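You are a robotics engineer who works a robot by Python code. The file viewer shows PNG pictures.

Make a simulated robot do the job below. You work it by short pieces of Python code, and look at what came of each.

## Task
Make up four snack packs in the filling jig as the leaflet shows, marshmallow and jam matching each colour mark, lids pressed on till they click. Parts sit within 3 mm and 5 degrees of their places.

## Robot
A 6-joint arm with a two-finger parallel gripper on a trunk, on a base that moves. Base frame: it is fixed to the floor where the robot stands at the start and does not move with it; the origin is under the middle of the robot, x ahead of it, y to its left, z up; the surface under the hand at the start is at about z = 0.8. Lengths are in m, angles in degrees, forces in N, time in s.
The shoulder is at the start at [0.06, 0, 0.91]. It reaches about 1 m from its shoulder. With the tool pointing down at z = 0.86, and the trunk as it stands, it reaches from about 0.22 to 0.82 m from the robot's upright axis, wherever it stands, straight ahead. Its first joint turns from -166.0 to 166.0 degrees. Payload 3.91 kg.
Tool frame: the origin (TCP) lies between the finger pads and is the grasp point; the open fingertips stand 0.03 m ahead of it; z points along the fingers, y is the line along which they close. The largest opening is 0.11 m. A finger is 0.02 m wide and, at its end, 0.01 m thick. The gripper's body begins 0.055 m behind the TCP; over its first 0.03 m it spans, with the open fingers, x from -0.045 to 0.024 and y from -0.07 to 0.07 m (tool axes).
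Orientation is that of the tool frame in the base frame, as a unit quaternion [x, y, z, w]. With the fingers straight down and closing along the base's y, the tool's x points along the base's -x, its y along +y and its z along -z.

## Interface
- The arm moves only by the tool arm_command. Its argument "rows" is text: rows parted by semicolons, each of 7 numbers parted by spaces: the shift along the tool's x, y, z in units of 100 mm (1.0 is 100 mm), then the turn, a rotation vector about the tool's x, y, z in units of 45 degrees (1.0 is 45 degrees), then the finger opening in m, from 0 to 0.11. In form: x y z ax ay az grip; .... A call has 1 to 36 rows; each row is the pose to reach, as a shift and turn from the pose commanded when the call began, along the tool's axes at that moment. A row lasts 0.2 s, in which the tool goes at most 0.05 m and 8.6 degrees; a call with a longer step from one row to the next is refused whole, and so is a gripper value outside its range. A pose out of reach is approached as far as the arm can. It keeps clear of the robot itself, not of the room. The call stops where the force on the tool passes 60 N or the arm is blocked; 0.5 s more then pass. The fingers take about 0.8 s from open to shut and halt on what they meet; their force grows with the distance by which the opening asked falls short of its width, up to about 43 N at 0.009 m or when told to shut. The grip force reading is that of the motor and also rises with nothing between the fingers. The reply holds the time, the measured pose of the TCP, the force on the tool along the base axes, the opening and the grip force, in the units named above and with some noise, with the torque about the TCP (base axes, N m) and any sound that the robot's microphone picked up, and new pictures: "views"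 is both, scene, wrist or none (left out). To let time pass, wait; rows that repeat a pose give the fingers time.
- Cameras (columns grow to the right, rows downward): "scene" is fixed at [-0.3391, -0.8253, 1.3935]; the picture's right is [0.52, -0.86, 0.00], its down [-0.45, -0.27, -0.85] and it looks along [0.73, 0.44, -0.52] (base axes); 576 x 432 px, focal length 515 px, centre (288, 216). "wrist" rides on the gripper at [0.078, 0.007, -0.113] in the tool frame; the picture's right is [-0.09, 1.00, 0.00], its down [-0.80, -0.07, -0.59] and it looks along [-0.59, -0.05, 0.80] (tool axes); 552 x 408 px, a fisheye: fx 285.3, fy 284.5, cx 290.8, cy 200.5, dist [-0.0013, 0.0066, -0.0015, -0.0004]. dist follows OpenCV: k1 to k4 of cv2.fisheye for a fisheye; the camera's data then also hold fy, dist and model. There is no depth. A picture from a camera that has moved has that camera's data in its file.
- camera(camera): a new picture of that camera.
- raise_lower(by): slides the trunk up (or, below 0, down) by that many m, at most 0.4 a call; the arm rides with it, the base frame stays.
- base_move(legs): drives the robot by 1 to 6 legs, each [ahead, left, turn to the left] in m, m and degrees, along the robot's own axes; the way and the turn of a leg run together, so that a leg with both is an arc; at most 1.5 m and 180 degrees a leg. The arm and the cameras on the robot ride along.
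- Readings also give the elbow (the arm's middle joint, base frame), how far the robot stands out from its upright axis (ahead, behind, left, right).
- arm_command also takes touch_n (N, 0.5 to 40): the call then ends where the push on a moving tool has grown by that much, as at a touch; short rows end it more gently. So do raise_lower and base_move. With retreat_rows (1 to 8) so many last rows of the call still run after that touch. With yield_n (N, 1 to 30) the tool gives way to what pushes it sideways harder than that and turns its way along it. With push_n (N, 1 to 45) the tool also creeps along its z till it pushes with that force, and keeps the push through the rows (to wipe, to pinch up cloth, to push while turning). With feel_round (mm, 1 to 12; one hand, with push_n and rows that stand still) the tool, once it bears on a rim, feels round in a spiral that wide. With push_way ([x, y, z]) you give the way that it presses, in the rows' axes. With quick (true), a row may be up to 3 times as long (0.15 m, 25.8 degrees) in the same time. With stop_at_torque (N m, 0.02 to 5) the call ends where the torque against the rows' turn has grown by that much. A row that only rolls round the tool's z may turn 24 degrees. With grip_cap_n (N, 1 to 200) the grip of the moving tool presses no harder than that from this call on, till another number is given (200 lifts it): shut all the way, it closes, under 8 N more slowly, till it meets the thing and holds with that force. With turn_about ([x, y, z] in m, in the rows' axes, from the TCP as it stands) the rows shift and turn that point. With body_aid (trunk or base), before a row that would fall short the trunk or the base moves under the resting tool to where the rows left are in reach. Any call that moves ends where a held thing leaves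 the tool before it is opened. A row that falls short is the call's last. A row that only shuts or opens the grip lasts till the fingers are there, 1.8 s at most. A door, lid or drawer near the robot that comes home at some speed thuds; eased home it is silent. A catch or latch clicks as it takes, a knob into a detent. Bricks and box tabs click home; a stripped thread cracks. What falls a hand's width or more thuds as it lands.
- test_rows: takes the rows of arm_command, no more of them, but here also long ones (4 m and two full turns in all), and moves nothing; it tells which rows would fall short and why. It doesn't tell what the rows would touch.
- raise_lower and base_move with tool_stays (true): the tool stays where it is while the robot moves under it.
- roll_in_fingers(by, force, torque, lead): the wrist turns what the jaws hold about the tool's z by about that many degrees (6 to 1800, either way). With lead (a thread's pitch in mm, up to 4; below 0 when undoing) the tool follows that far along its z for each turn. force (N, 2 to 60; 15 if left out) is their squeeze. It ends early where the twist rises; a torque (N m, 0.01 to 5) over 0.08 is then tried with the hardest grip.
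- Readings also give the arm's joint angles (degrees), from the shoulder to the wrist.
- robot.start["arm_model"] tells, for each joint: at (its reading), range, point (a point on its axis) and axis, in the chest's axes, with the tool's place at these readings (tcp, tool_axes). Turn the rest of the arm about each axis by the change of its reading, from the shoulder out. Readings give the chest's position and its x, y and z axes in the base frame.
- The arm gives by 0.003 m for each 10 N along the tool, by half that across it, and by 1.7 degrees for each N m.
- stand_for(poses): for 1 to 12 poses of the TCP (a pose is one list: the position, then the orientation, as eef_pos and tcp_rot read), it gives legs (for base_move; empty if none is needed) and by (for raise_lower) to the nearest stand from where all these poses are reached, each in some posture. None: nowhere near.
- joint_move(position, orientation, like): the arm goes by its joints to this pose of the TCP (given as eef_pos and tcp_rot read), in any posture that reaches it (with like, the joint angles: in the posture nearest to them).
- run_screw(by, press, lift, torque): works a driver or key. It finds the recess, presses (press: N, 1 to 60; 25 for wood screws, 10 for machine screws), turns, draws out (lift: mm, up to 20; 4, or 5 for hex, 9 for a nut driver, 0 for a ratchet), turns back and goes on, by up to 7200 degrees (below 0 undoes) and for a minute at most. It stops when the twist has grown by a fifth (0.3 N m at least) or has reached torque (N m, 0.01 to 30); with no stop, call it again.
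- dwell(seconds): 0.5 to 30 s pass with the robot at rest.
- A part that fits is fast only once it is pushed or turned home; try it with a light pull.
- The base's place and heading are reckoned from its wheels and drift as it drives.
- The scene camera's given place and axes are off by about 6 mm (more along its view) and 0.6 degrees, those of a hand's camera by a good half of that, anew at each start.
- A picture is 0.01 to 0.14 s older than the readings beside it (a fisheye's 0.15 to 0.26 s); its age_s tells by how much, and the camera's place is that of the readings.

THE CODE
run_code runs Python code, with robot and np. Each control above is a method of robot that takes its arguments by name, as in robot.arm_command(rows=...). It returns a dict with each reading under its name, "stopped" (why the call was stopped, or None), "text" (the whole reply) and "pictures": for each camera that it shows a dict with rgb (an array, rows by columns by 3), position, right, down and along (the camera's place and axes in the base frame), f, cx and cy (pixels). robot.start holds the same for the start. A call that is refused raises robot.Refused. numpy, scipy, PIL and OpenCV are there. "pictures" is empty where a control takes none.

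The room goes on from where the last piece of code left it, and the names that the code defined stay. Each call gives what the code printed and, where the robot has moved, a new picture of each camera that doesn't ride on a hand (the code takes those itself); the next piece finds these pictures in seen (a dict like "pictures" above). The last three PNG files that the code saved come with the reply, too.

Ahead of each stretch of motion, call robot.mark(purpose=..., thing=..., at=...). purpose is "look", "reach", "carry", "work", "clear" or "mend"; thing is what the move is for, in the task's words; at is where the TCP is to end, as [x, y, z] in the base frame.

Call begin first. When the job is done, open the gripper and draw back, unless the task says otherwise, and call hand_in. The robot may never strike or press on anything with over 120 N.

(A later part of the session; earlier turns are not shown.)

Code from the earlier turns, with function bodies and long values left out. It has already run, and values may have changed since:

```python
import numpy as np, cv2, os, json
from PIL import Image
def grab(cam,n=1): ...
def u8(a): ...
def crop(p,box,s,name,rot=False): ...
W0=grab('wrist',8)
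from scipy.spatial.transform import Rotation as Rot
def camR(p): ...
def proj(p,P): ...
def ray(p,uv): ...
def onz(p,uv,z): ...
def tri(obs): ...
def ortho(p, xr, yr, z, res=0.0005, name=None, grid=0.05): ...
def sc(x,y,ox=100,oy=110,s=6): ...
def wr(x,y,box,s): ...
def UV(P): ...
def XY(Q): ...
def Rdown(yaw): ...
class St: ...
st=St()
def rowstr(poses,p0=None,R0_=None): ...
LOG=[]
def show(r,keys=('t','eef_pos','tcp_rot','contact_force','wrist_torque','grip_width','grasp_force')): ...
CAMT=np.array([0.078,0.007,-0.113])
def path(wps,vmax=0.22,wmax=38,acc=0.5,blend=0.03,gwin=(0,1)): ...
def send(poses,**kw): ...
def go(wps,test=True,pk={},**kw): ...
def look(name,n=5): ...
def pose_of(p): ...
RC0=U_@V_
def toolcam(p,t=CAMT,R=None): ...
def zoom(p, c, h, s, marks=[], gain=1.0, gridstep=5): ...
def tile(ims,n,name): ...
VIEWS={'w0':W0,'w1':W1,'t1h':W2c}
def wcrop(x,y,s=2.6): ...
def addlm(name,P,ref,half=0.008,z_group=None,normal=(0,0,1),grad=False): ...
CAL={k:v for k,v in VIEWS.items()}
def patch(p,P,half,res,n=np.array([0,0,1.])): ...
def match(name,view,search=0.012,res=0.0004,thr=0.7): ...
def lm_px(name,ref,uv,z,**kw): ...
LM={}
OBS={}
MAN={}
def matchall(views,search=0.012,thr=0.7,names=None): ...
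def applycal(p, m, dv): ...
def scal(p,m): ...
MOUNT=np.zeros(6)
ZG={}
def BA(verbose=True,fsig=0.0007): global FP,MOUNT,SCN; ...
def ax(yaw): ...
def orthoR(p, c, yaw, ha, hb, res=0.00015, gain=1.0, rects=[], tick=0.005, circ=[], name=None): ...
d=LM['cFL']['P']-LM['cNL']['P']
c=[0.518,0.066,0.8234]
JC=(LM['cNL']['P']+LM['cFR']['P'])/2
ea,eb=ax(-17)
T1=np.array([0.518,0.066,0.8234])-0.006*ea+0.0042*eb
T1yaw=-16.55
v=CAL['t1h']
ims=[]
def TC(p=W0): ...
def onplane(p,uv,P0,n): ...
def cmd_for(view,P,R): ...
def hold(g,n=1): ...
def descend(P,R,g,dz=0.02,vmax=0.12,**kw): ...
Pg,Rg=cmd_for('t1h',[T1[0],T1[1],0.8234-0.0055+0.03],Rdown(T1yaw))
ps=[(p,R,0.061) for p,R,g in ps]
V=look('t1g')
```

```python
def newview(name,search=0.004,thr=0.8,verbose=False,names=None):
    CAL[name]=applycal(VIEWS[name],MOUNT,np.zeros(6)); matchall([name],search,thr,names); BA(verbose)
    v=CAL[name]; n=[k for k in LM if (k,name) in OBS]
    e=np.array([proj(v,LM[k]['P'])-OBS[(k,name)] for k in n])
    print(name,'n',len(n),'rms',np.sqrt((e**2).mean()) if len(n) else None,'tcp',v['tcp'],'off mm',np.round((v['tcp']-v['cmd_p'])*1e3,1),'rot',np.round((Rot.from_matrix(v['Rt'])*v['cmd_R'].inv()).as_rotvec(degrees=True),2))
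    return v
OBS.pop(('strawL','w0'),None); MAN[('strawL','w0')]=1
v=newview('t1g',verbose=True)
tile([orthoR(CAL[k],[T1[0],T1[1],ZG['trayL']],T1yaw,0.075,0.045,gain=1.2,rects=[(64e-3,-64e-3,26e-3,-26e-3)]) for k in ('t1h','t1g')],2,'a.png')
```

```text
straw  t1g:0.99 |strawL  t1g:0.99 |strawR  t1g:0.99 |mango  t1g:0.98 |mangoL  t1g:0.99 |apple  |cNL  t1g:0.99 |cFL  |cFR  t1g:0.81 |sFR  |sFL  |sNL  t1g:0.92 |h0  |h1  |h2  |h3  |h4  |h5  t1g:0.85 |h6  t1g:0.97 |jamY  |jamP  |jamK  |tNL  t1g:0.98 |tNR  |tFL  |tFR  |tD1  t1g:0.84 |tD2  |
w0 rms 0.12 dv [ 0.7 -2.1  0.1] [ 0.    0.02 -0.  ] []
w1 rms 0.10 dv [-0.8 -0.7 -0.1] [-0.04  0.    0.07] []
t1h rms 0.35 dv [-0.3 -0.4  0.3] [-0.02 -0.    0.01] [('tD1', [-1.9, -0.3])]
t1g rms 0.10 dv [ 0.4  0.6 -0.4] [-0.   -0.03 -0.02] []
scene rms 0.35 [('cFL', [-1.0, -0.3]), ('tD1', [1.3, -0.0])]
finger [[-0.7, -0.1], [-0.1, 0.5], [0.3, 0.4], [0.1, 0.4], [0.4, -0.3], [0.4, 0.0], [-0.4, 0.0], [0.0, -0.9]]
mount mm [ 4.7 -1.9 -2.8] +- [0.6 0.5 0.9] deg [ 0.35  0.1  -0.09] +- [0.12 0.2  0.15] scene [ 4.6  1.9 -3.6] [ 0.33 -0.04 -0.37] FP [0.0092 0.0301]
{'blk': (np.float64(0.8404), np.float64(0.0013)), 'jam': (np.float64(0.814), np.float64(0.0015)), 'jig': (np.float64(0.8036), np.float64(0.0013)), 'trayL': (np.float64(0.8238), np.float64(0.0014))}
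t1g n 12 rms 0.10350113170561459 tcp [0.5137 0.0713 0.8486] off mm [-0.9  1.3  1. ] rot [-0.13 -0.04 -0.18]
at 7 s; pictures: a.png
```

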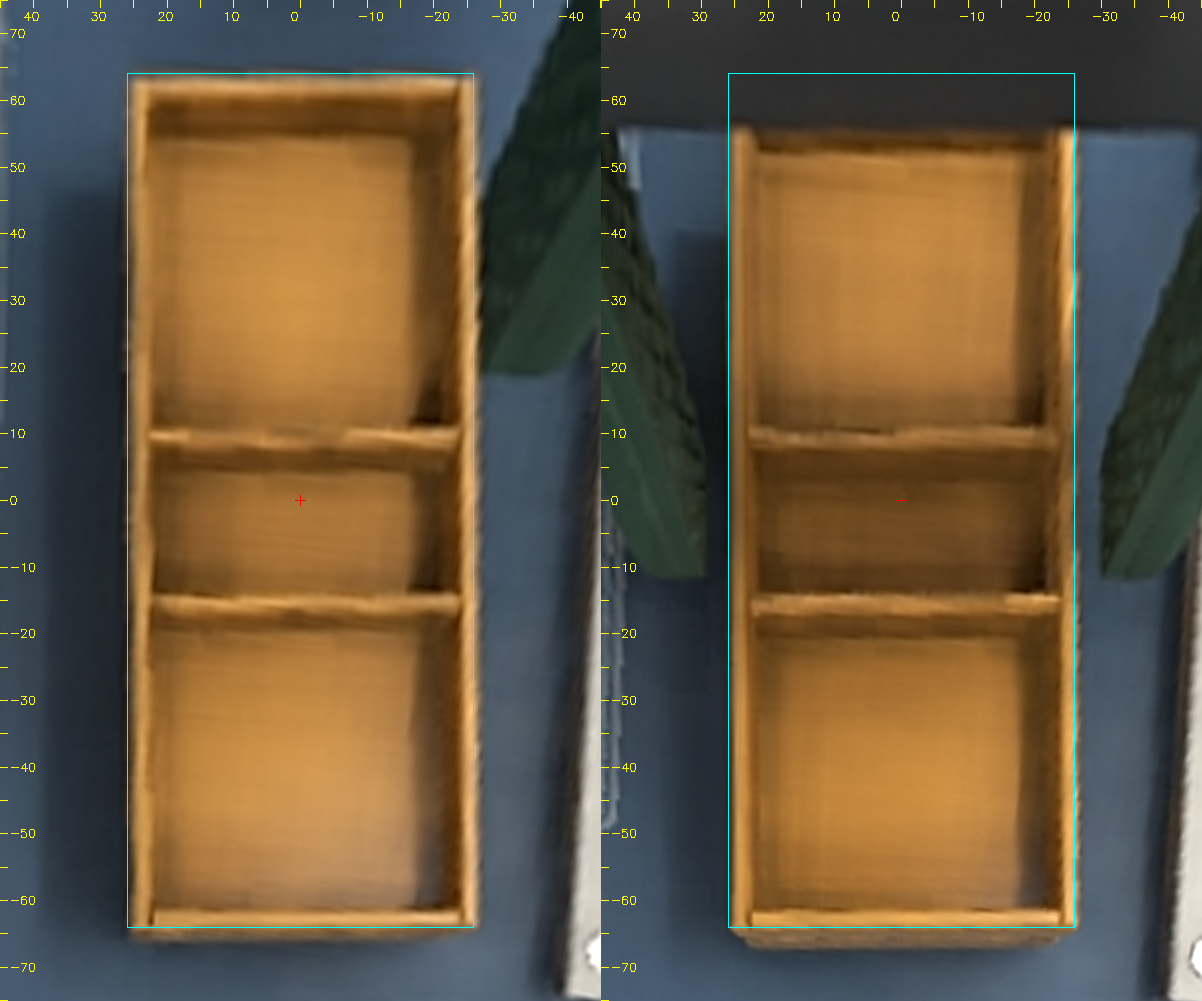

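```python
robot.mark(purpose='reach',thing='tray (top of the left stack)',at=st.p.tolist())
r=send(hold(0.040),grip_cap_n=20)
V=look('t1c'); v=newview('t1c')
JYAW=-20.25
def jigframe():
    global JC,JYAW
    d1=LM['cFR']['P']-LM['cFL']['P']; JC=(LM['cNL']['P']+LM['cFR']['P'])/2
    print(JC,np.degrees(np.arctan2(d1[1],d1[0]))+90,np.linalg.norm(d1))
jigframe()
ea,eb=ax(JYAW)
tile([orthoR(CAL[k],JC+0.0095*ea+0.081*eb,JYAW,0.105,0.095,res=0.00022,rects=[(0.064,-0.064,0.041+0.026,0.041-0.026),(0.064,-0.064,-0.041+0.026,-0.041-0.026)]) for k in ('t1h','t1c')],2,'a.png')
orthoR(CAL['t1c'],[T1[0],T1[1],ZG['trayL']],T1yaw,0.075,0.045,gain=1.2,rects=[(64e-3,-64e-3,26e-3,-26e-3)],name='b.png');
```

```text
stopped: None | t=8.5 eef_pos=[0.5132, 0.0709, 0.8474] tcp_rot=[0.144, 0.99, -0.001, 0.003] contact_force=[-0.2, 0.2, 2.1] wrist_torque=[0.01, -0.01, 0.01] grip_width=0.0509 grasp_force=17.1
    ['mean force: [0.13, -0.07, 0.43]', "joints allow a turn about the tool's z of: [120.0, -220.0]"]
    cmd [0.5146 0.07   0.8476] meas-cmd mm [-1.4  0.9 -0.2] rot err [-0.17 -0.05 -0.07]
t1c cam-derived tcp - cmd (mm) [-1.4  0.8  1.4]
straw  t1c:0.99 |strawL  t1c:0.99 |strawR  t1c:0.98 |mango  t1c:0.98 |mangoL  t1c:0.99 |apple  |cNL  t1c:0.99 |cFL  |cFR  |sFR  |sFL  |sNL  t1c:0.92 |h0  |h1  |h2  |h3  |h4  |h5  t1c:0.81 |h6  t1c:0.97 |jamY  |jamP  |jamK  |tNL  t1c:0.97 |tNR  |tFL  |tFR  |tD1  |tD2  |
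mount mm [ 4.6 -1.9 -2.8] +- [0.6 0.5 0.9] deg [ 0.36  0.12 -0.09] +- [0.12 0.19 0.15] scene [ 4.4  1.6 -3.3] [ 0.31 -0.03 -0.37] FP [0.0092 0.0301]
{'blk': (np.float64(0.8402), np.float64(0.0013)), 'jam': (np.float64(0.8138), np.float64(0.0015)), 'jig': (np.float64(0.8035), np.float64(0.0013)), 'trayL': (np.float64(0.8235), np.float64(0.0013))}
t1c n 10 rms 0.13845105252518783 tcp [0.5131 0.0707 0.8494] off mm [-1.5  0.7  1.9] rot [-0.17  0.06 -0.18]
[ 0.4554 -0.1423  0.8034] -20.094454981119924 0.3394112309202715
at 9 s; pictures: scene, a.png, b.png
```

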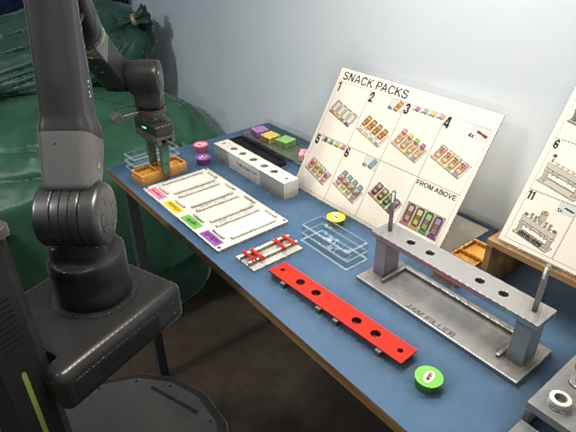

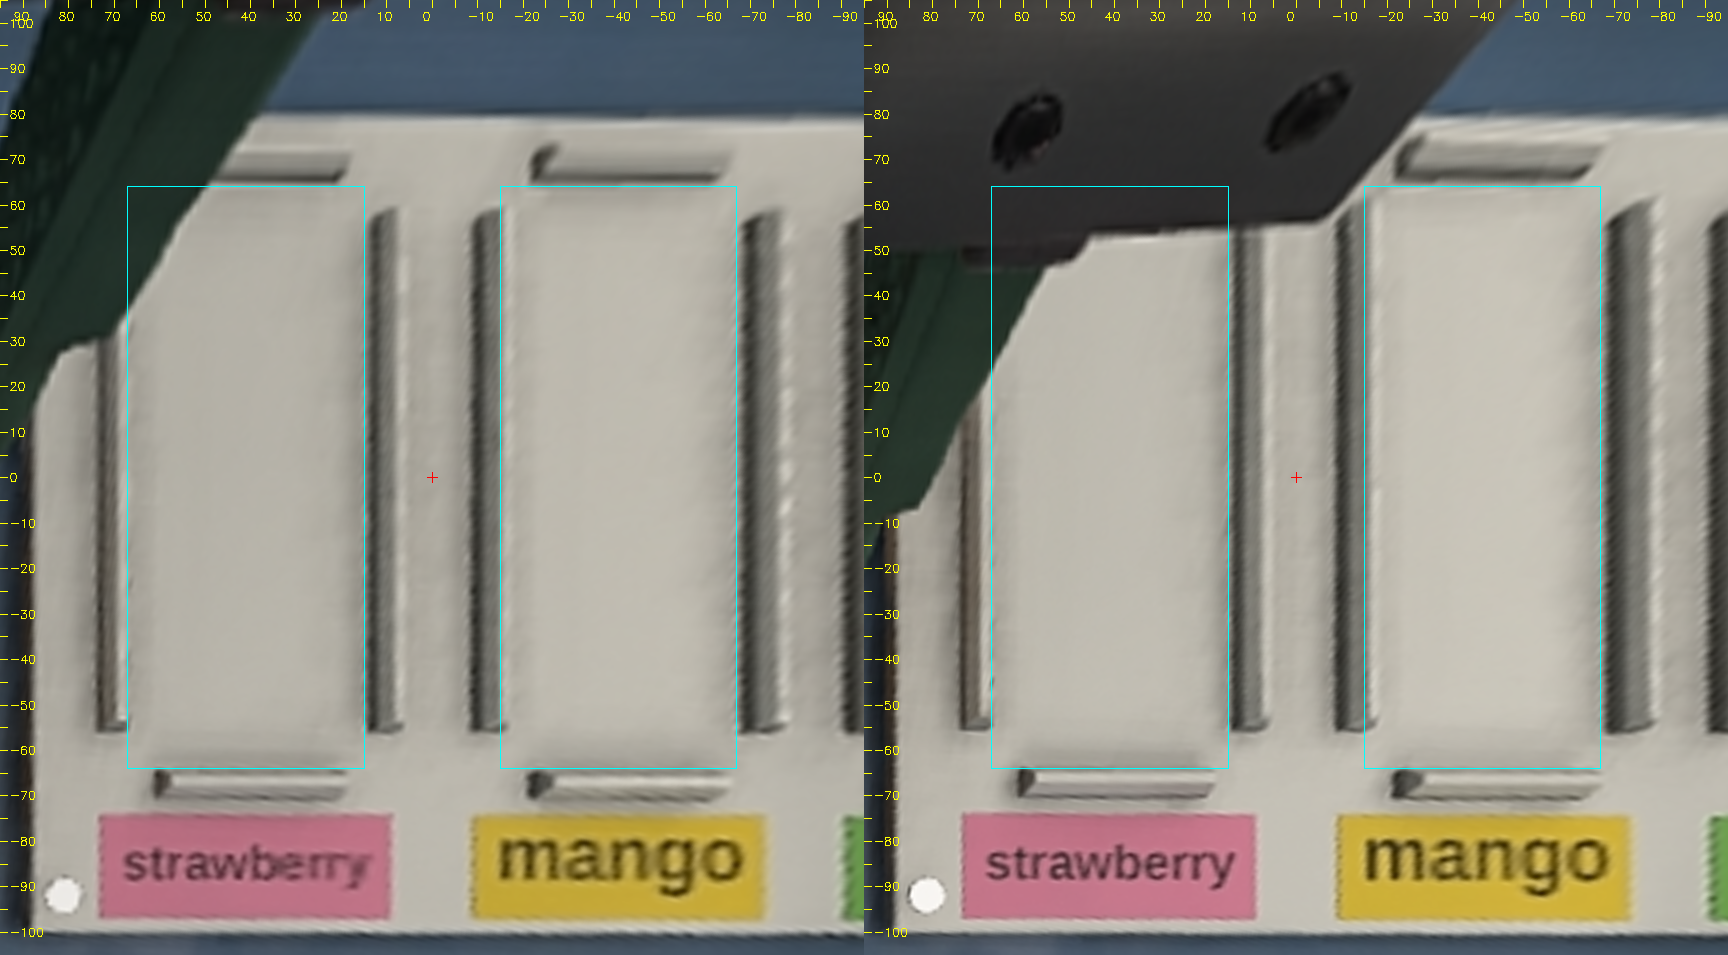

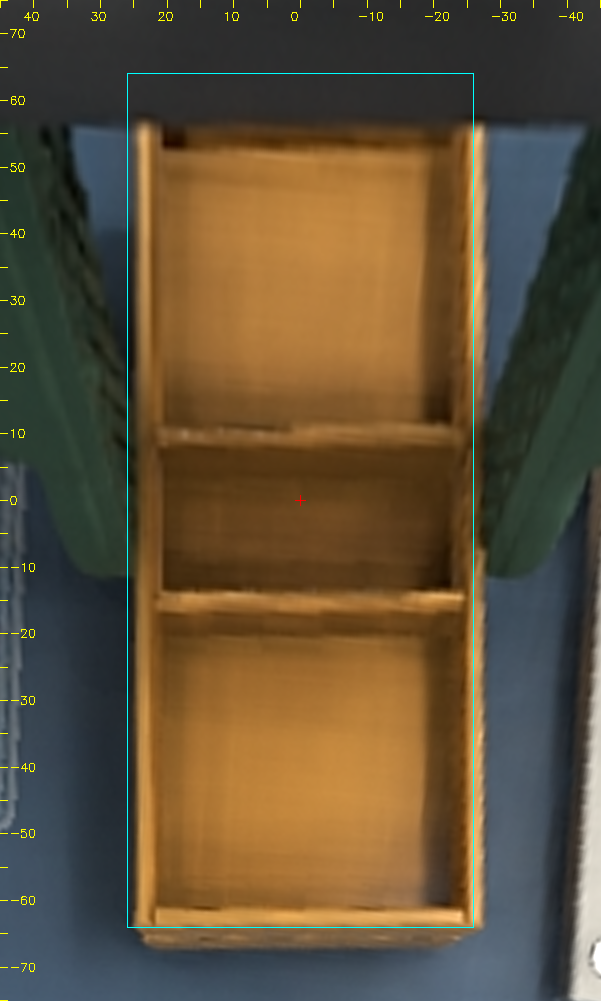

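```python
JYAW=-20.2
def BAY(i,a=0.0,b=0.0,z=None):
    ea,eb=ax(JYAW); P=JC+(0.0099+a)*ea+(0.1220-0.0821*i+b)*eb; P=P.copy(); P[2]=ZG['jig'] if z is None else z; return P
def settle():
    r=robot.dwell(seconds=0.5); st.r=r; show(r); return r
Pg,Rg=cmd_for('t1c',BAY(0,z=0.853),Rdown(JYAW))
robot.mark(purpose='carry',thing='tray to the strawberry bay',at=(Pg-[0,0,0.012]).tolist())
go([(st.p+[0,0,0.028],st.R,0.04),(Pg+[0,0,0.022],Rg,0.04),(Pg,Rg,0.04)],pk=dict(vmax=0.14,acc=0.3,blend=0.02))
settle()
V=look('t1p'); v=newview('t1p',names=[n for n in LM if LM[n]['grp']!='trayL'])
crop(V,(0,0,552,408),2.6,'a.png',True)
def bayview(k,i,z,rect=True,**kw):
    return orthoR(CAL[k],BAY(i,z=z),JYAW,0.08,0.045,rects=[(0.064,-0.064,0.026,-0.026)] if rect else [],**kw)
tile([bayview('t1p',0,ZG['jig']),bayview('t1p',0,v['tcp'][2]-0.03+0.0042)],2,'b.png')
```

```text
stopped: None | t=10.4 eef_pos=[0.5069, -0.0314, 0.8525] tcp_rot=[0.173, 0.985, 0.001, 0.001] contact_force=[0.5, -0.2, 0.9] wrist_torque=[0.04, 0.0, -0.01] grip_width=0.0509 grasp_force=16.9
    ["joints allow a turn about the tool's z of: [130.0, -210.0]"]
    cmd [ 0.5083 -0.0319  0.8511] meas-cmd mm [-1.4  0.5  1.4] rot err [-0.08 -0.08  0.1 ]
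stopped: None | t=10.9 eef_pos=[0.5068, -0.0313, 0.8529] tcp_rot=[0.173, 0.985, 0.002, 0.003] contact_force=[0.2, -0.7, -0.6] wrist_torque=[-0.02, 0.02, 0.02] grip_width=0.0509 grasp_force=16.8
    ['mean force: [0.46, -0.19, -0.12]']
t1p cam-derived tcp - cmd (mm) [-2.6 -0.5  1.1]
straw  |strawL  |strawR  t1p:0.91 |mango  t1p:0.96 |mangoL  t1p:0.99 |apple  t1p:0.98 |cNL  |cFL  |cFR  t1p:0.81 |sFR  |sFL  |sNL  |h0  |h1  |h2  |h3  |h4  |h5  |h6  |jamY  t1p:0.88 |jamP  |jamK  |
mount mm [ 4.6 -2.  -2.8] +- [0.6 0.5 0.9] deg [ 0.35  0.12 -0.11] +- [0.11 0.19 0.15] scene [ 4.3  1.  -3.4] [ 0.32 -0.03 -0.36] FP [0.0092 0.0301]
{'blk': (np.float64(0.8402), np.float64(0.0012)), 'jam': (np.float64(0.8137), np.float64(0.0014)), 'jig': (np.float64(0.8035), np.float64(0.0012)), 'trayL': (np.float64(0.8235), np.float64(0.0013))}
t1p n 6 rms 0.6020691405745083 tcp [ 0.5059 -0.0321  0.8524] off mm [-2.4 -0.3  1.3] rot [-0.11 -0.22  0.1 ]
at 11 s; pictures: scene, a.png, b.png
```

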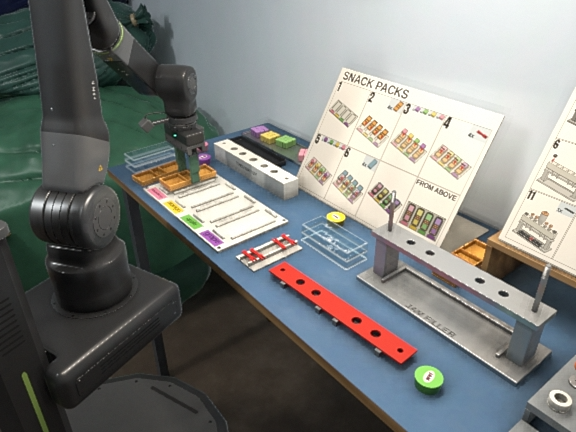

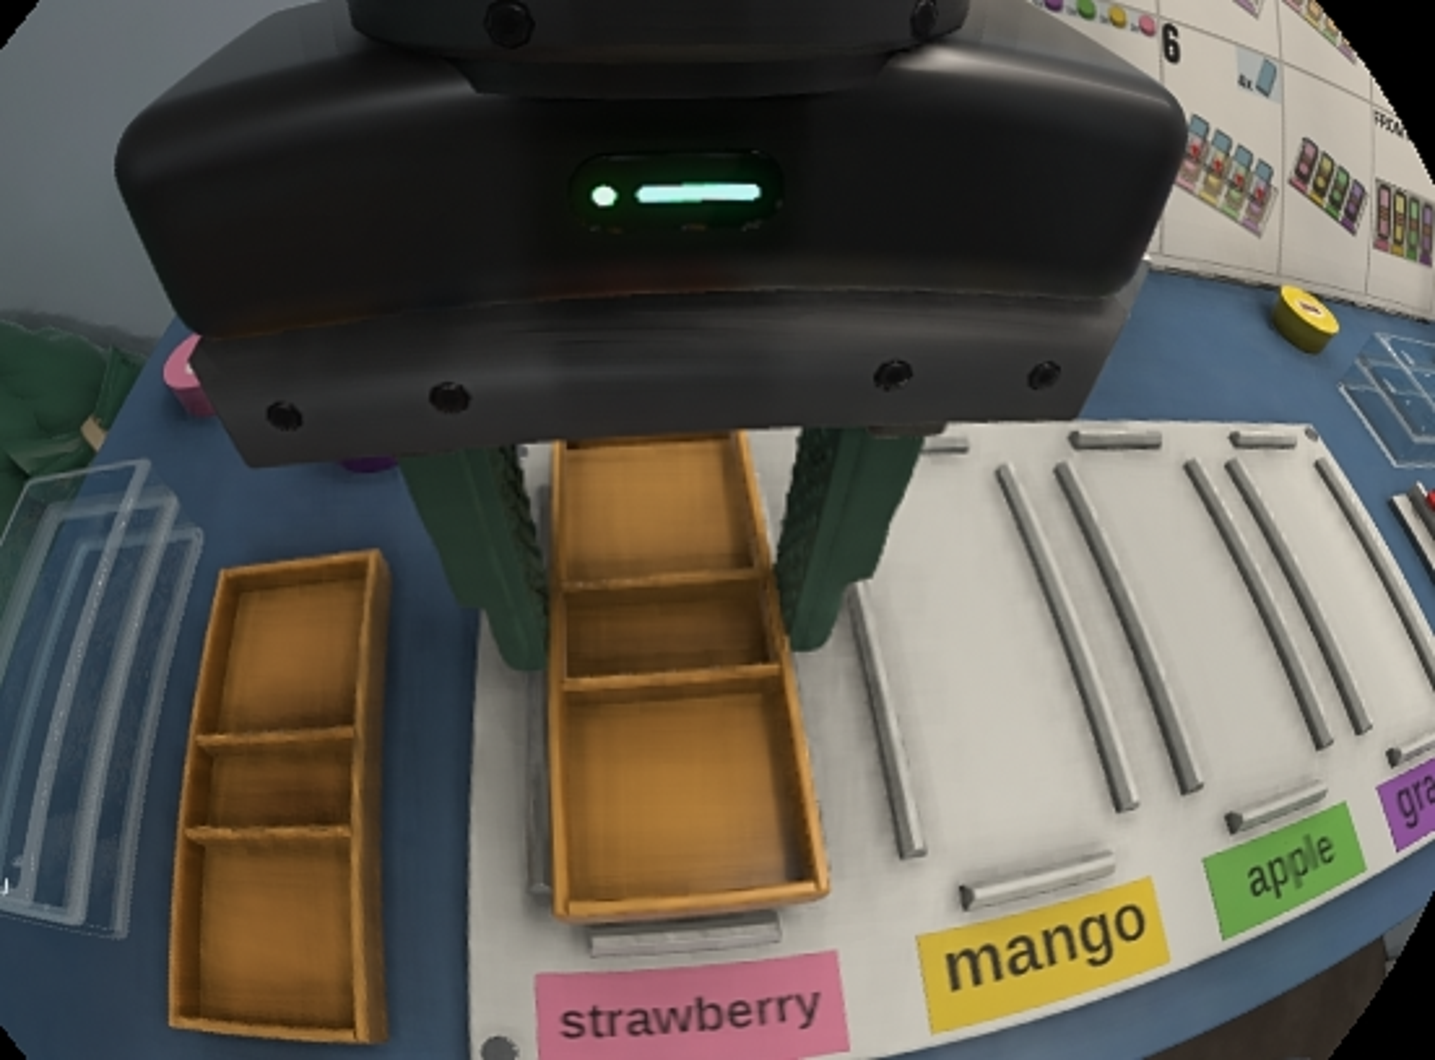

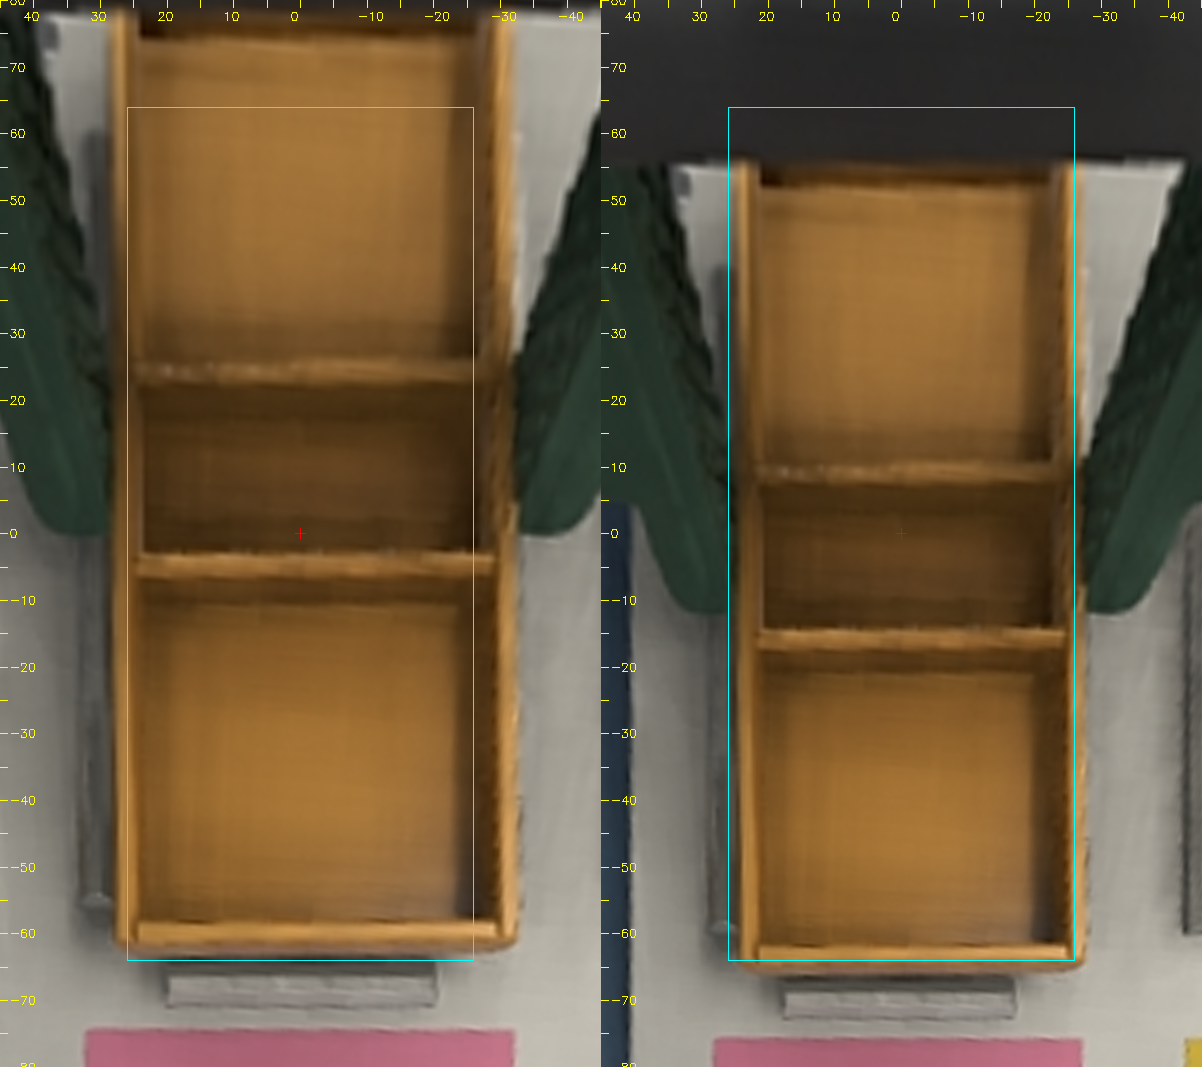

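```python
st.off=np.array(st.r['eef_pos'])-st.p
def send(poses,**kw):
    r=robot.arm_command(rows=rowstr(poses),**kw); e=np.array(r['eef_pos'])
    if r['stopped'] is None:
        st.p,st.R,st.g=np.array(poses[-1][0]),poses[-1][1],poses[-1][2]
        if not any(k in kw for k in ('push_n','yield_n')): st.off=e-st.p
    else:
        q=e-st.off; i=int(np.argmin([np.linalg.norm(p[0]-q) for p in poses]))
        st.p=np.array([poses[i][0][0],poses[i][0][1],q[2]]) if np.linalg.norm(poses[i][0][:2]-q[:2])<0.0025 else q
        st.R=poses[i][1]; st.g=poses[i][2]
    st.r=r; LOG.append((st.p.copy(),st.R,r['eef_pos'],r['tcp_rot'],r['stopped']))
    show(r); print('    cmd',st.p,'meas-cmd mm',np.round((e-st.p)*1000,1),'rot err',np.round((Rot.from_quat(r['tcp_rot'])*st.R.inv()).as_rotvec(degrees=True),2))
    return r
def lower(dxy,depth,dyaw=0.0,over=0.003,touch=3,fine=0.004,step=0.0013,lat=0.004):
    """shift sideways during the first few mm, sink by depth, and stop at the touch"""
    zs=[]; z=0
    while z<depth-fine-1e-6: z=min(z+(0.0045 if zs else 0.0025),depth-fine); zs.append(z)
    while z<depth+over-1e-6: z+=step; zs.append(z)
    ps=[]
    for z in zs:
        f=min(1,z/lat); ps.append((st.p+f*np.array([dxy[0],dxy[1],0])-[0,0,z],Rot.from_euler('z',dyaw*f,degrees=True)*st.R,st.g))
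    return send(ps,touch_n=touch)
ea,eb=ax(JYAW)
robot.mark(purpose='carry',thing='tray to the strawberry bay',at=(st.p-[0,0,0.011]).tolist())
z0=st.r['eef_pos'][2]
r=lower(0.0011*eb+0.0003*ea,0.011); print(r['text']); print('sank',z0-r['eef_pos'][2])
V=look('t1d'); v=newview('t1d',names=[n for n in LM if LM[n]['grp']!='trayL'])
tile([bayview('t1d',0,ZG['jig']),bayview('t1d',0,ZG['jig']+0.012)],2,'b.png')
```

```text
stopped: stopped in row 4: the force on the tool changed by as much as was asked; the commanded pose now lies on the row's line, as far along as the tool got | t=12.2 eef_pos=[0.5081, -0.0307, 0.847] tcp_rot=[0.173, 0.985, 0.002, 0.003] contact_force=[-0.8, 1.0, 0.2] wrist_torque=[0.03, -0.01, -0.04] grip_width=0.0509 grasp_force=16.8
    ["joints allow a turn about the tool's z of: [130.0, -210.0]", "stopped in row 4: the force on the tool changed by as much as was asked; the commanded pose now lies on the row's line, as far along as the tool got"]
    cmd [ 0.509  -0.031   0.8452] meas-cmd mm [-0.9  0.3  1.8] rot err [-0.   -0.32  0.09]
t: 12.2
eef_pos: [0.5081, -0.0307, 0.847]
tcp_rot: [0.173, 0.985, 0.002, 0.003]
contact_force: [-0.8, 1.0, 0.2]
wrist_torque: [0.03, -0.01, -0.04]
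grip_width: 0.0509
grasp_force: 16.8
joint angles: [-17.2, 21.0, 0.0, 110.7, 0.1, 47.9, 37.1]
elbow: [0.2619, -0.043, 1.33]
joints allow a turn about the tool's z of: [130.0, -210.0]
trunk travel left (down, up): [-0.325, 0.215]
robot x, y, heading: [0.1005, -0.0693, -0.2]
stands out: [0.456, 0.28, 0.28, 0.28]
chest position: [0.1003, -0.0706, 0.9097]
chest axes: [[1.0, -0.002, -0.0006], [0.002, 1.0, -0.0003], [0.0006, 0.0003, 1.0]]
stopped in row 4: the force on the tool changed by as much as was asked; the commanded pose now lies on the row's line, as far along as the tool got
sank 0.005900000000000016
t1d cam-derived tcp - cmd (mm) [-3.  -0.6  1.3]
straw  |strawL  |strawR  t1d:0.89 |mango  t1d:0.96 |mangoL  t1d:0.99 |apple  t1d:0.98 |cNL  |cFL  |cFR  |sFR  |sFL  |sNL  |h0  |h1  |h2  |h3  |h4  |h5  |h6  |jamY  t1d:0.86 |jamP  |jamK  |
mount mm [ 4.6 -2.  -2.8] +- [0.6 0.4 0.9] deg [ 0.34  0.12 -0.12] +- [0.11 0.19 0.15] scene [ 4.4  0.9 -3.4] [ 0.32 -0.03 -0.36] FP [0.0092 0.0301]
{'blk': (np.float64(0.8402), np.float64(0.0012)), 'jam': (np.float64(0.8137), np.float64(0.0014)), 'jig': (np.float64(0.8035), np.float64(0.0012)), 'trayL': (np.float64(0.8235), np.float64(0.0013))}
t1d n 5 rms 0.7067159317516553 tcp [ 0.5061 -0.0316  0.8466] off mm [-2.8 -0.6  1.4] rot [-0.05 -0.17  0.05]
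at 12 s; pictures: scene, b.png
```

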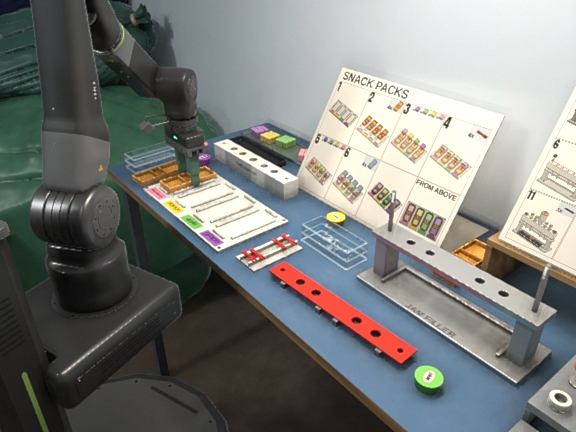

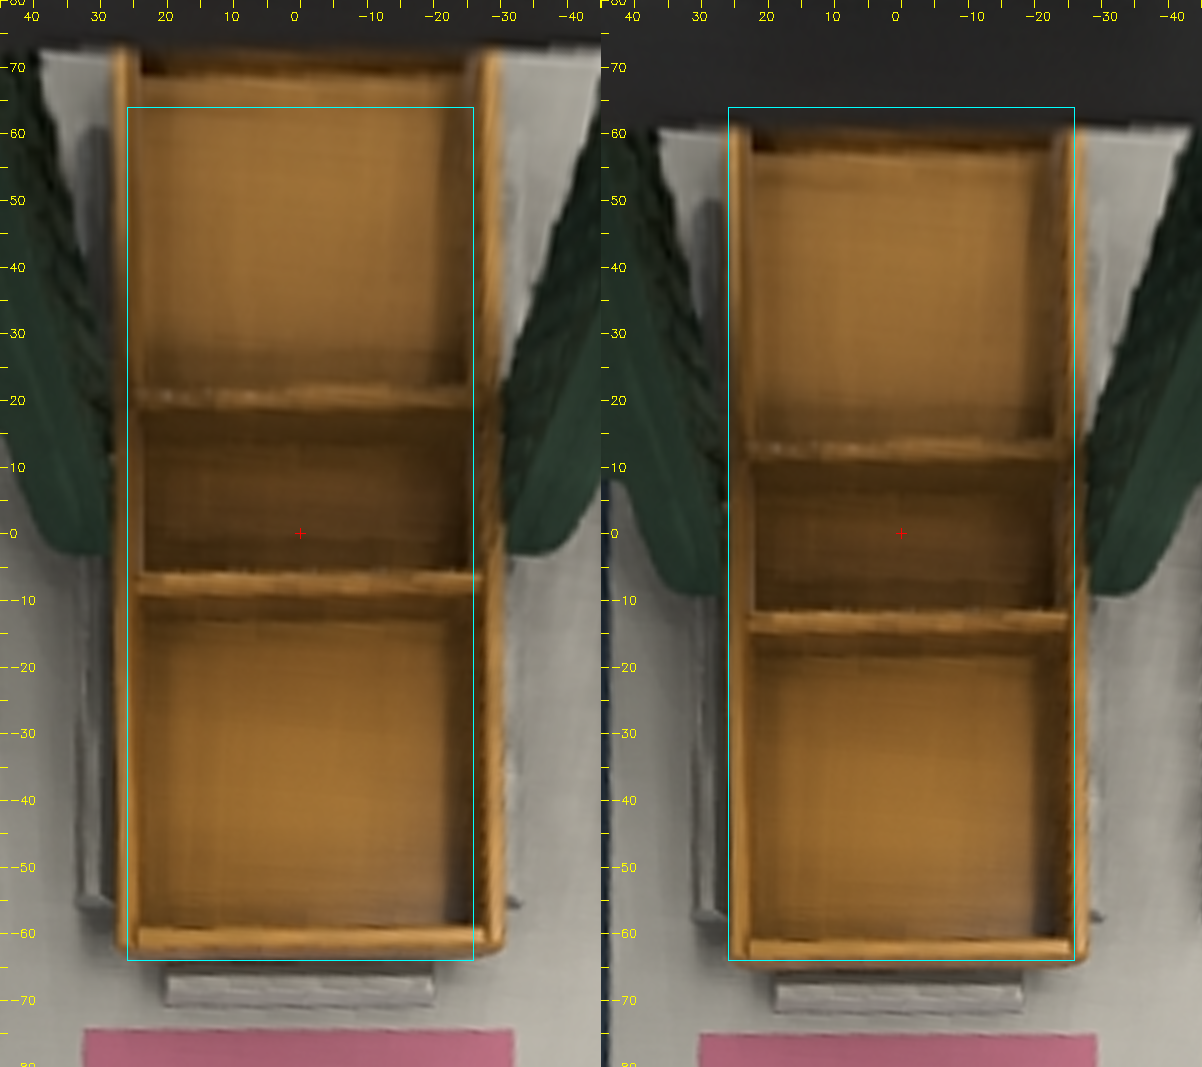

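```python
z0=st.r['eef_pos'][2]
r=lower(0.0007*eb,0.0053,touch=4,fine=0.0053,lat=0.001,over=0.003); print('sank',z0-r['eef_pos'][2])
V=look('t1e'); v=newview('t1e',names=[n for n in LM if LM[n]['grp'] in('jig',None)],verbose=True)
tile([bayview('t1e',0,ZG['jig']),bayview('t1e',0,ZG['jig']+0.012)],2,'b.png')
```

```text
stopped: stopped in row 4: the force on the tool changed by as much as was asked; the commanded pose now lies on the row's line, as far along as the tool got | t=13.5 eef_pos=[0.5085, -0.0306, 0.8447] tcp_rot=[0.175, 0.985, 0.001, 0.001] contact_force=[-1.2, -0.5, 1.6] wrist_torque=[-0.05, 0.06, -0.05] grip_width=0.0509 grasp_force=16.7
    ["joints allow a turn about the tool's z of: [130.0, -210.0]", "stopped in row 4: the force on the tool changed by as much as was asked; the commanded pose now lies on the row's line, as far along as the tool got"]
    cmd [ 0.5092 -0.0303  0.8429] meas-cmd mm [-0.7 -0.3  1.8] rot err [-0.08 -0.08 -0.13]
sank 0.0022999999999999687
t1e cam-derived tcp - cmd (mm) [-2.5 -0.5 -0.3]
straw  |strawL  |strawR  t1e:0.87 |mango  t1e:0.96 |mangoL  t1e:0.99 |apple  t1e:0.97 |cNL  |cFL  |cFR  |sFR  |sFL  |sNL  |
w0 rms 0.18 dv [ 0.9 -2.7  0.1] [-0.01  0.01 -0.03] []
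w1 rms 0.10 dv [-0.6 -1.4 -0.1] [-0.06 -0.    0.04] []
t1h rms 0.41 dv [-0.2 -0.7  0.3] [-0.04  0.01 -0.02] [('strawR', [0.1, 1.3]), ('tD1', [-1.9, -0.3])]
t1g rms 0.35 dv [ 0.4  0.3 -0.5] [-0.03 -0.02 -0.04] [('strawR', [0.3, 1.5])]
t1c rms 0.36 dv [0.3 0.4 0.5] [ 0.06  0.01 -0.05] [('strawR', [0.4, 1.4])]
t1p rms 0.11 dv [-0.2  0.3 -0.2] [-0.   -0.02  0.04] []
t1d rms 0.23 dv [-0.2  0.1 -0.3] [ 0.03 -0.02  0.05] []
t1e rms 0.50 dv [-0.1  0.1  0.2] [-0.01  0.02  0.04] [('strawR', [0.2, -1.4])]
scene rms 0.35 [('cFL', [-1.0, -0.3]), ('tD1', [1.3, -0.0])]
finger [[-0.7, -0.2], [-0.1, 0.5], [0.3, 0.4], [0.0, 0.4], [0.4, -0.3], [0.4, 0.0], [-0.4, 0.0], [0.0, -0.9]]
mount mm [ 4.6 -2.  -2.8] +- [0.6 0.4 0.9] deg [ 0.34  0.12 -0.13] +- [0.11 0.18 0.15] scene [ 4.5  0.7 -3.7] [ 0.33 -0.04 -0.36] FP [0.0092 0.0301]
{'blk': (np.float64(0.8401), np.float64(0.0012)), 'jam': (np.float64(0.8136), np.float64(0.0014)), 'jig': (np.float64(0.8034), np.float64(0.0012)), 'trayL': (np.float64(0.8234), np.float64(0.0012))}
t1e n 4 rms 0.49683532532524144 tcp [ 0.5066 -0.0312  0.843 ] off mm [-2.6 -0.9  0.1] rot [-0.2   0.01 -0.02]
at 13 s; pictures: scene, b.png
```

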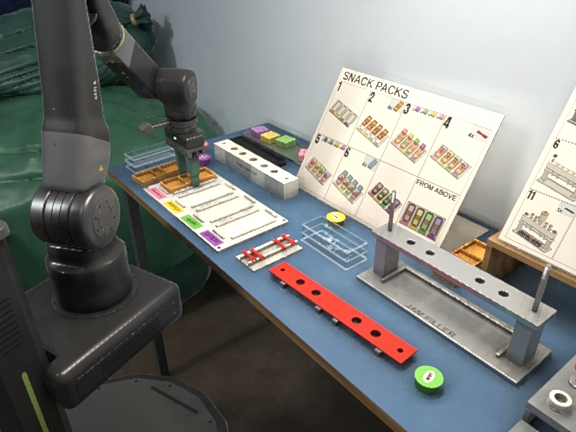

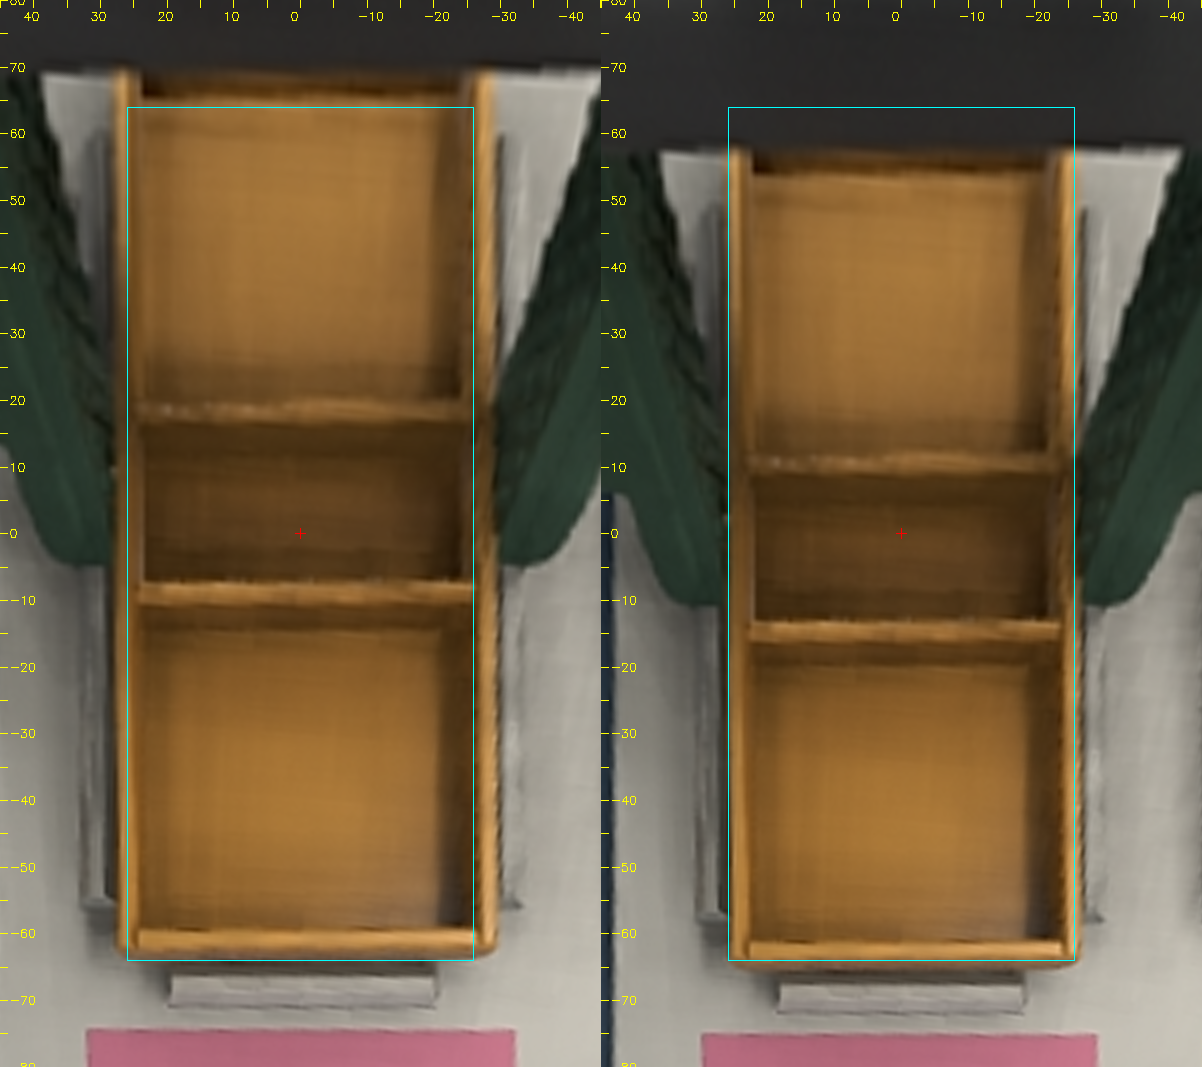

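```python
for k in list(OBS):
    if k[0]=='strawR' and k[1] in('t1p','t1d','t1e'): OBS.pop(k); MAN[k]=1
OBS.pop(('tD1','t1h'),None); [OBS.pop(k) for k in list(OBS) if k[0] in('tD1','tD2')]; LM.pop('tD1'); LM.pop('tD2')
BA(False)
tile([orthoR(CAL[k],[T1[0],T1[1],0.8115],T1yaw,0.075,0.04,gain=1.2,rects=[(64e-3,-64e-3,26e-3,-26e-3)]) for k in ('t1p','t1e')],2,'a.png')
```

```text
mount mm [ 4.6 -2.  -2.8] +- [0.6 0.4 0.9] deg [ 0.35  0.12 -0.1 ] +- [0.11 0.19 0.15] scene [ 4.8  0.9 -3.1] [ 0.31 -0.02 -0.34] FP [0.0092 0.0301]
{'blk': (np.float64(0.8402), np.float64(0.0012)), 'jam': (np.float64(0.8138), np.float64(0.0014)), 'jig': (np.float64(0.8035), np.float64(0.0012)), 'trayL': (np.float64(0.8237), np.float64(0.0013))}
at 13 s; pictures: a.png
```

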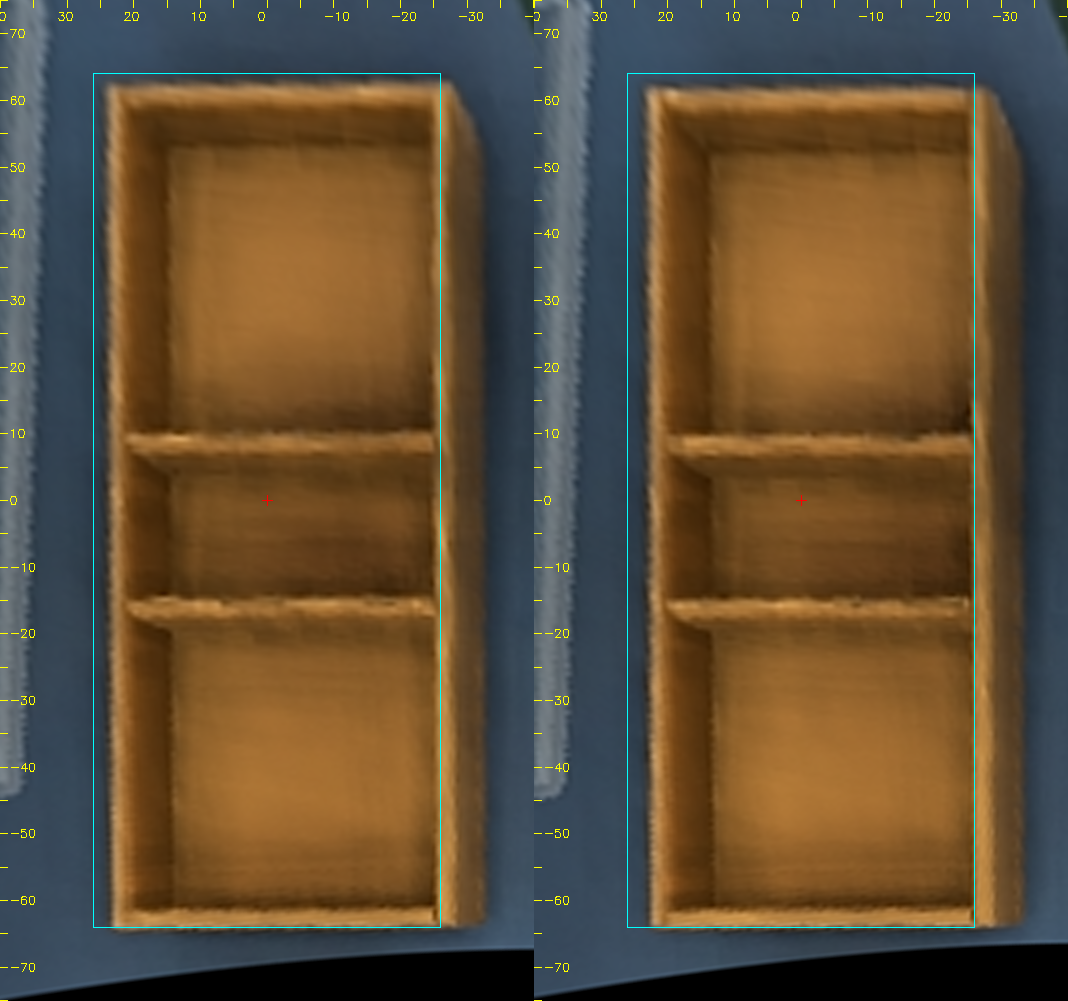

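```python
def release(g,thing):
    robot.mark(purpose='clear',thing=thing,at=(st.p+[0,0,0.02]).tolist()); return send(hold(g))
release(0.060,'tray in the strawberry bay')
ea1,eb1=ax(T1yaw); T2=T1-0.0003*ea1-0.0012*eb1; T2[2]=0.8093
Pg,Rg=cmd_for('t1c',[T2[0],T2[1],T2[2]-0.006+0.03],Rdown(T1yaw)); Pg[2]+=0.0007
robot.mark(purpose='reach',thing='second tray (left)',at=Pg.tolist())
go([(st.p+[0,0,0.03],st.R,0.06),(Pg+[0,0,0.038],Rg,0.06),(Pg,Rg,0.06)],pk=dict(vmax=0.14,acc=0.3,blend=0.018))
V=look('t2g'); JN=[n for n in LM if LM[n]['grp']!='trayL']; v=newview('t2g',names=JN)
crop(V,(0,0,552,408),2.6,'a.png',True)
tile([orthoR(CAL['t2g'],T2,T1yaw,0.08,0.045,gain=1.2,rects=[(64e-3,-64e-3,26e-3,-26e-3)]),bayview('t2g',0,ZG['jig']+0.014)],2,'b.png')
```

```text
stopped: None | t=14.2 eef_pos=[0.5089, -0.0309, 0.8444] tcp_rot=[0.175, 0.985, 0.0, 0.001] contact_force=[0.0, -2.2, -0.5] wrist_torque=[-0.05, -0.03, 0.0] grip_width=0.0618 grasp_force=7.3
    ['mean force: [-0.42, -1.12, 0.39]', "joints allow a turn about the tool's z of: [130.0, -210.0]"]
    cmd [ 0.5092 -0.0303  0.8429] meas-cmd mm [-0.3 -0.6  1.5] rot err [-0.19 -0.06 -0.13]
stopped: stopped in row 3: the held thing left the tool; the commanded pose is now the measured one | t=15.2 eef_pos=[0.5084, -0.0304, 0.852] tcp_rot=[0.173, 0.985, 0.0, 0.002] contact_force=[0.0, -0.7, -0.4] wrist_torque=[0.02, -0.01, 0.02] grip_width=0.0602 grasp_force=0.1
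    ["joints allow a turn about the tool's z of: [130.0, -210.0]", 'stopped in row 3: the held thing left the tool; the commanded pose is now the measured one']
    cmd [ 0.5092 -0.0303  0.8505] meas-cmd mm [-0.8 -0.1  1.5] rot err [-0.21 -0.17  0.1 ]
t2g cam-derived tcp - cmd (mm) [-1.6  0.8  1.2]
straw  |strawL  |strawR  t2g:0.96 |mango  t2g:0.96 |mangoL  t2g:0.99 |apple  t2g:0.98 |cNL  |cFL  t2g:0.84 |cFR  |sFR  |sFL  |sNL  |h0  |h1  |h2  |h3  |h4  |h5  |h6  |jamY  t2g:0.88 |jamP  |jamK  |
mount mm [ 5.1 -2.3 -2.6] +- [0.6 0.4 0.9] deg [ 0.24 -0.06 -0.17] +- [0.11 0.18 0.14] scene [ 4.3  0.2 -4.8] [ 0.3  -0.14 -0.29] FP [0.0092 0.0301]
{'blk': (np.float64(0.8403), np.float64(0.0012)), 'jam': (np.float64(0.8137), np.float64(0.0013)), 'jig': (np.float64(0.803), np.float64(0.0012)), 'trayL': (np.float64(0.8239), np.float64(0.0012))}
t2g n 6 rms 0.5828926221800609 tcp [ 0.5064 -0.0302  0.852 ] off mm [-2.8  0.1  1.4] rot [-0.16 -0.07 -0.02]
at 15 s; pictures: scene, a.png, b.png
```

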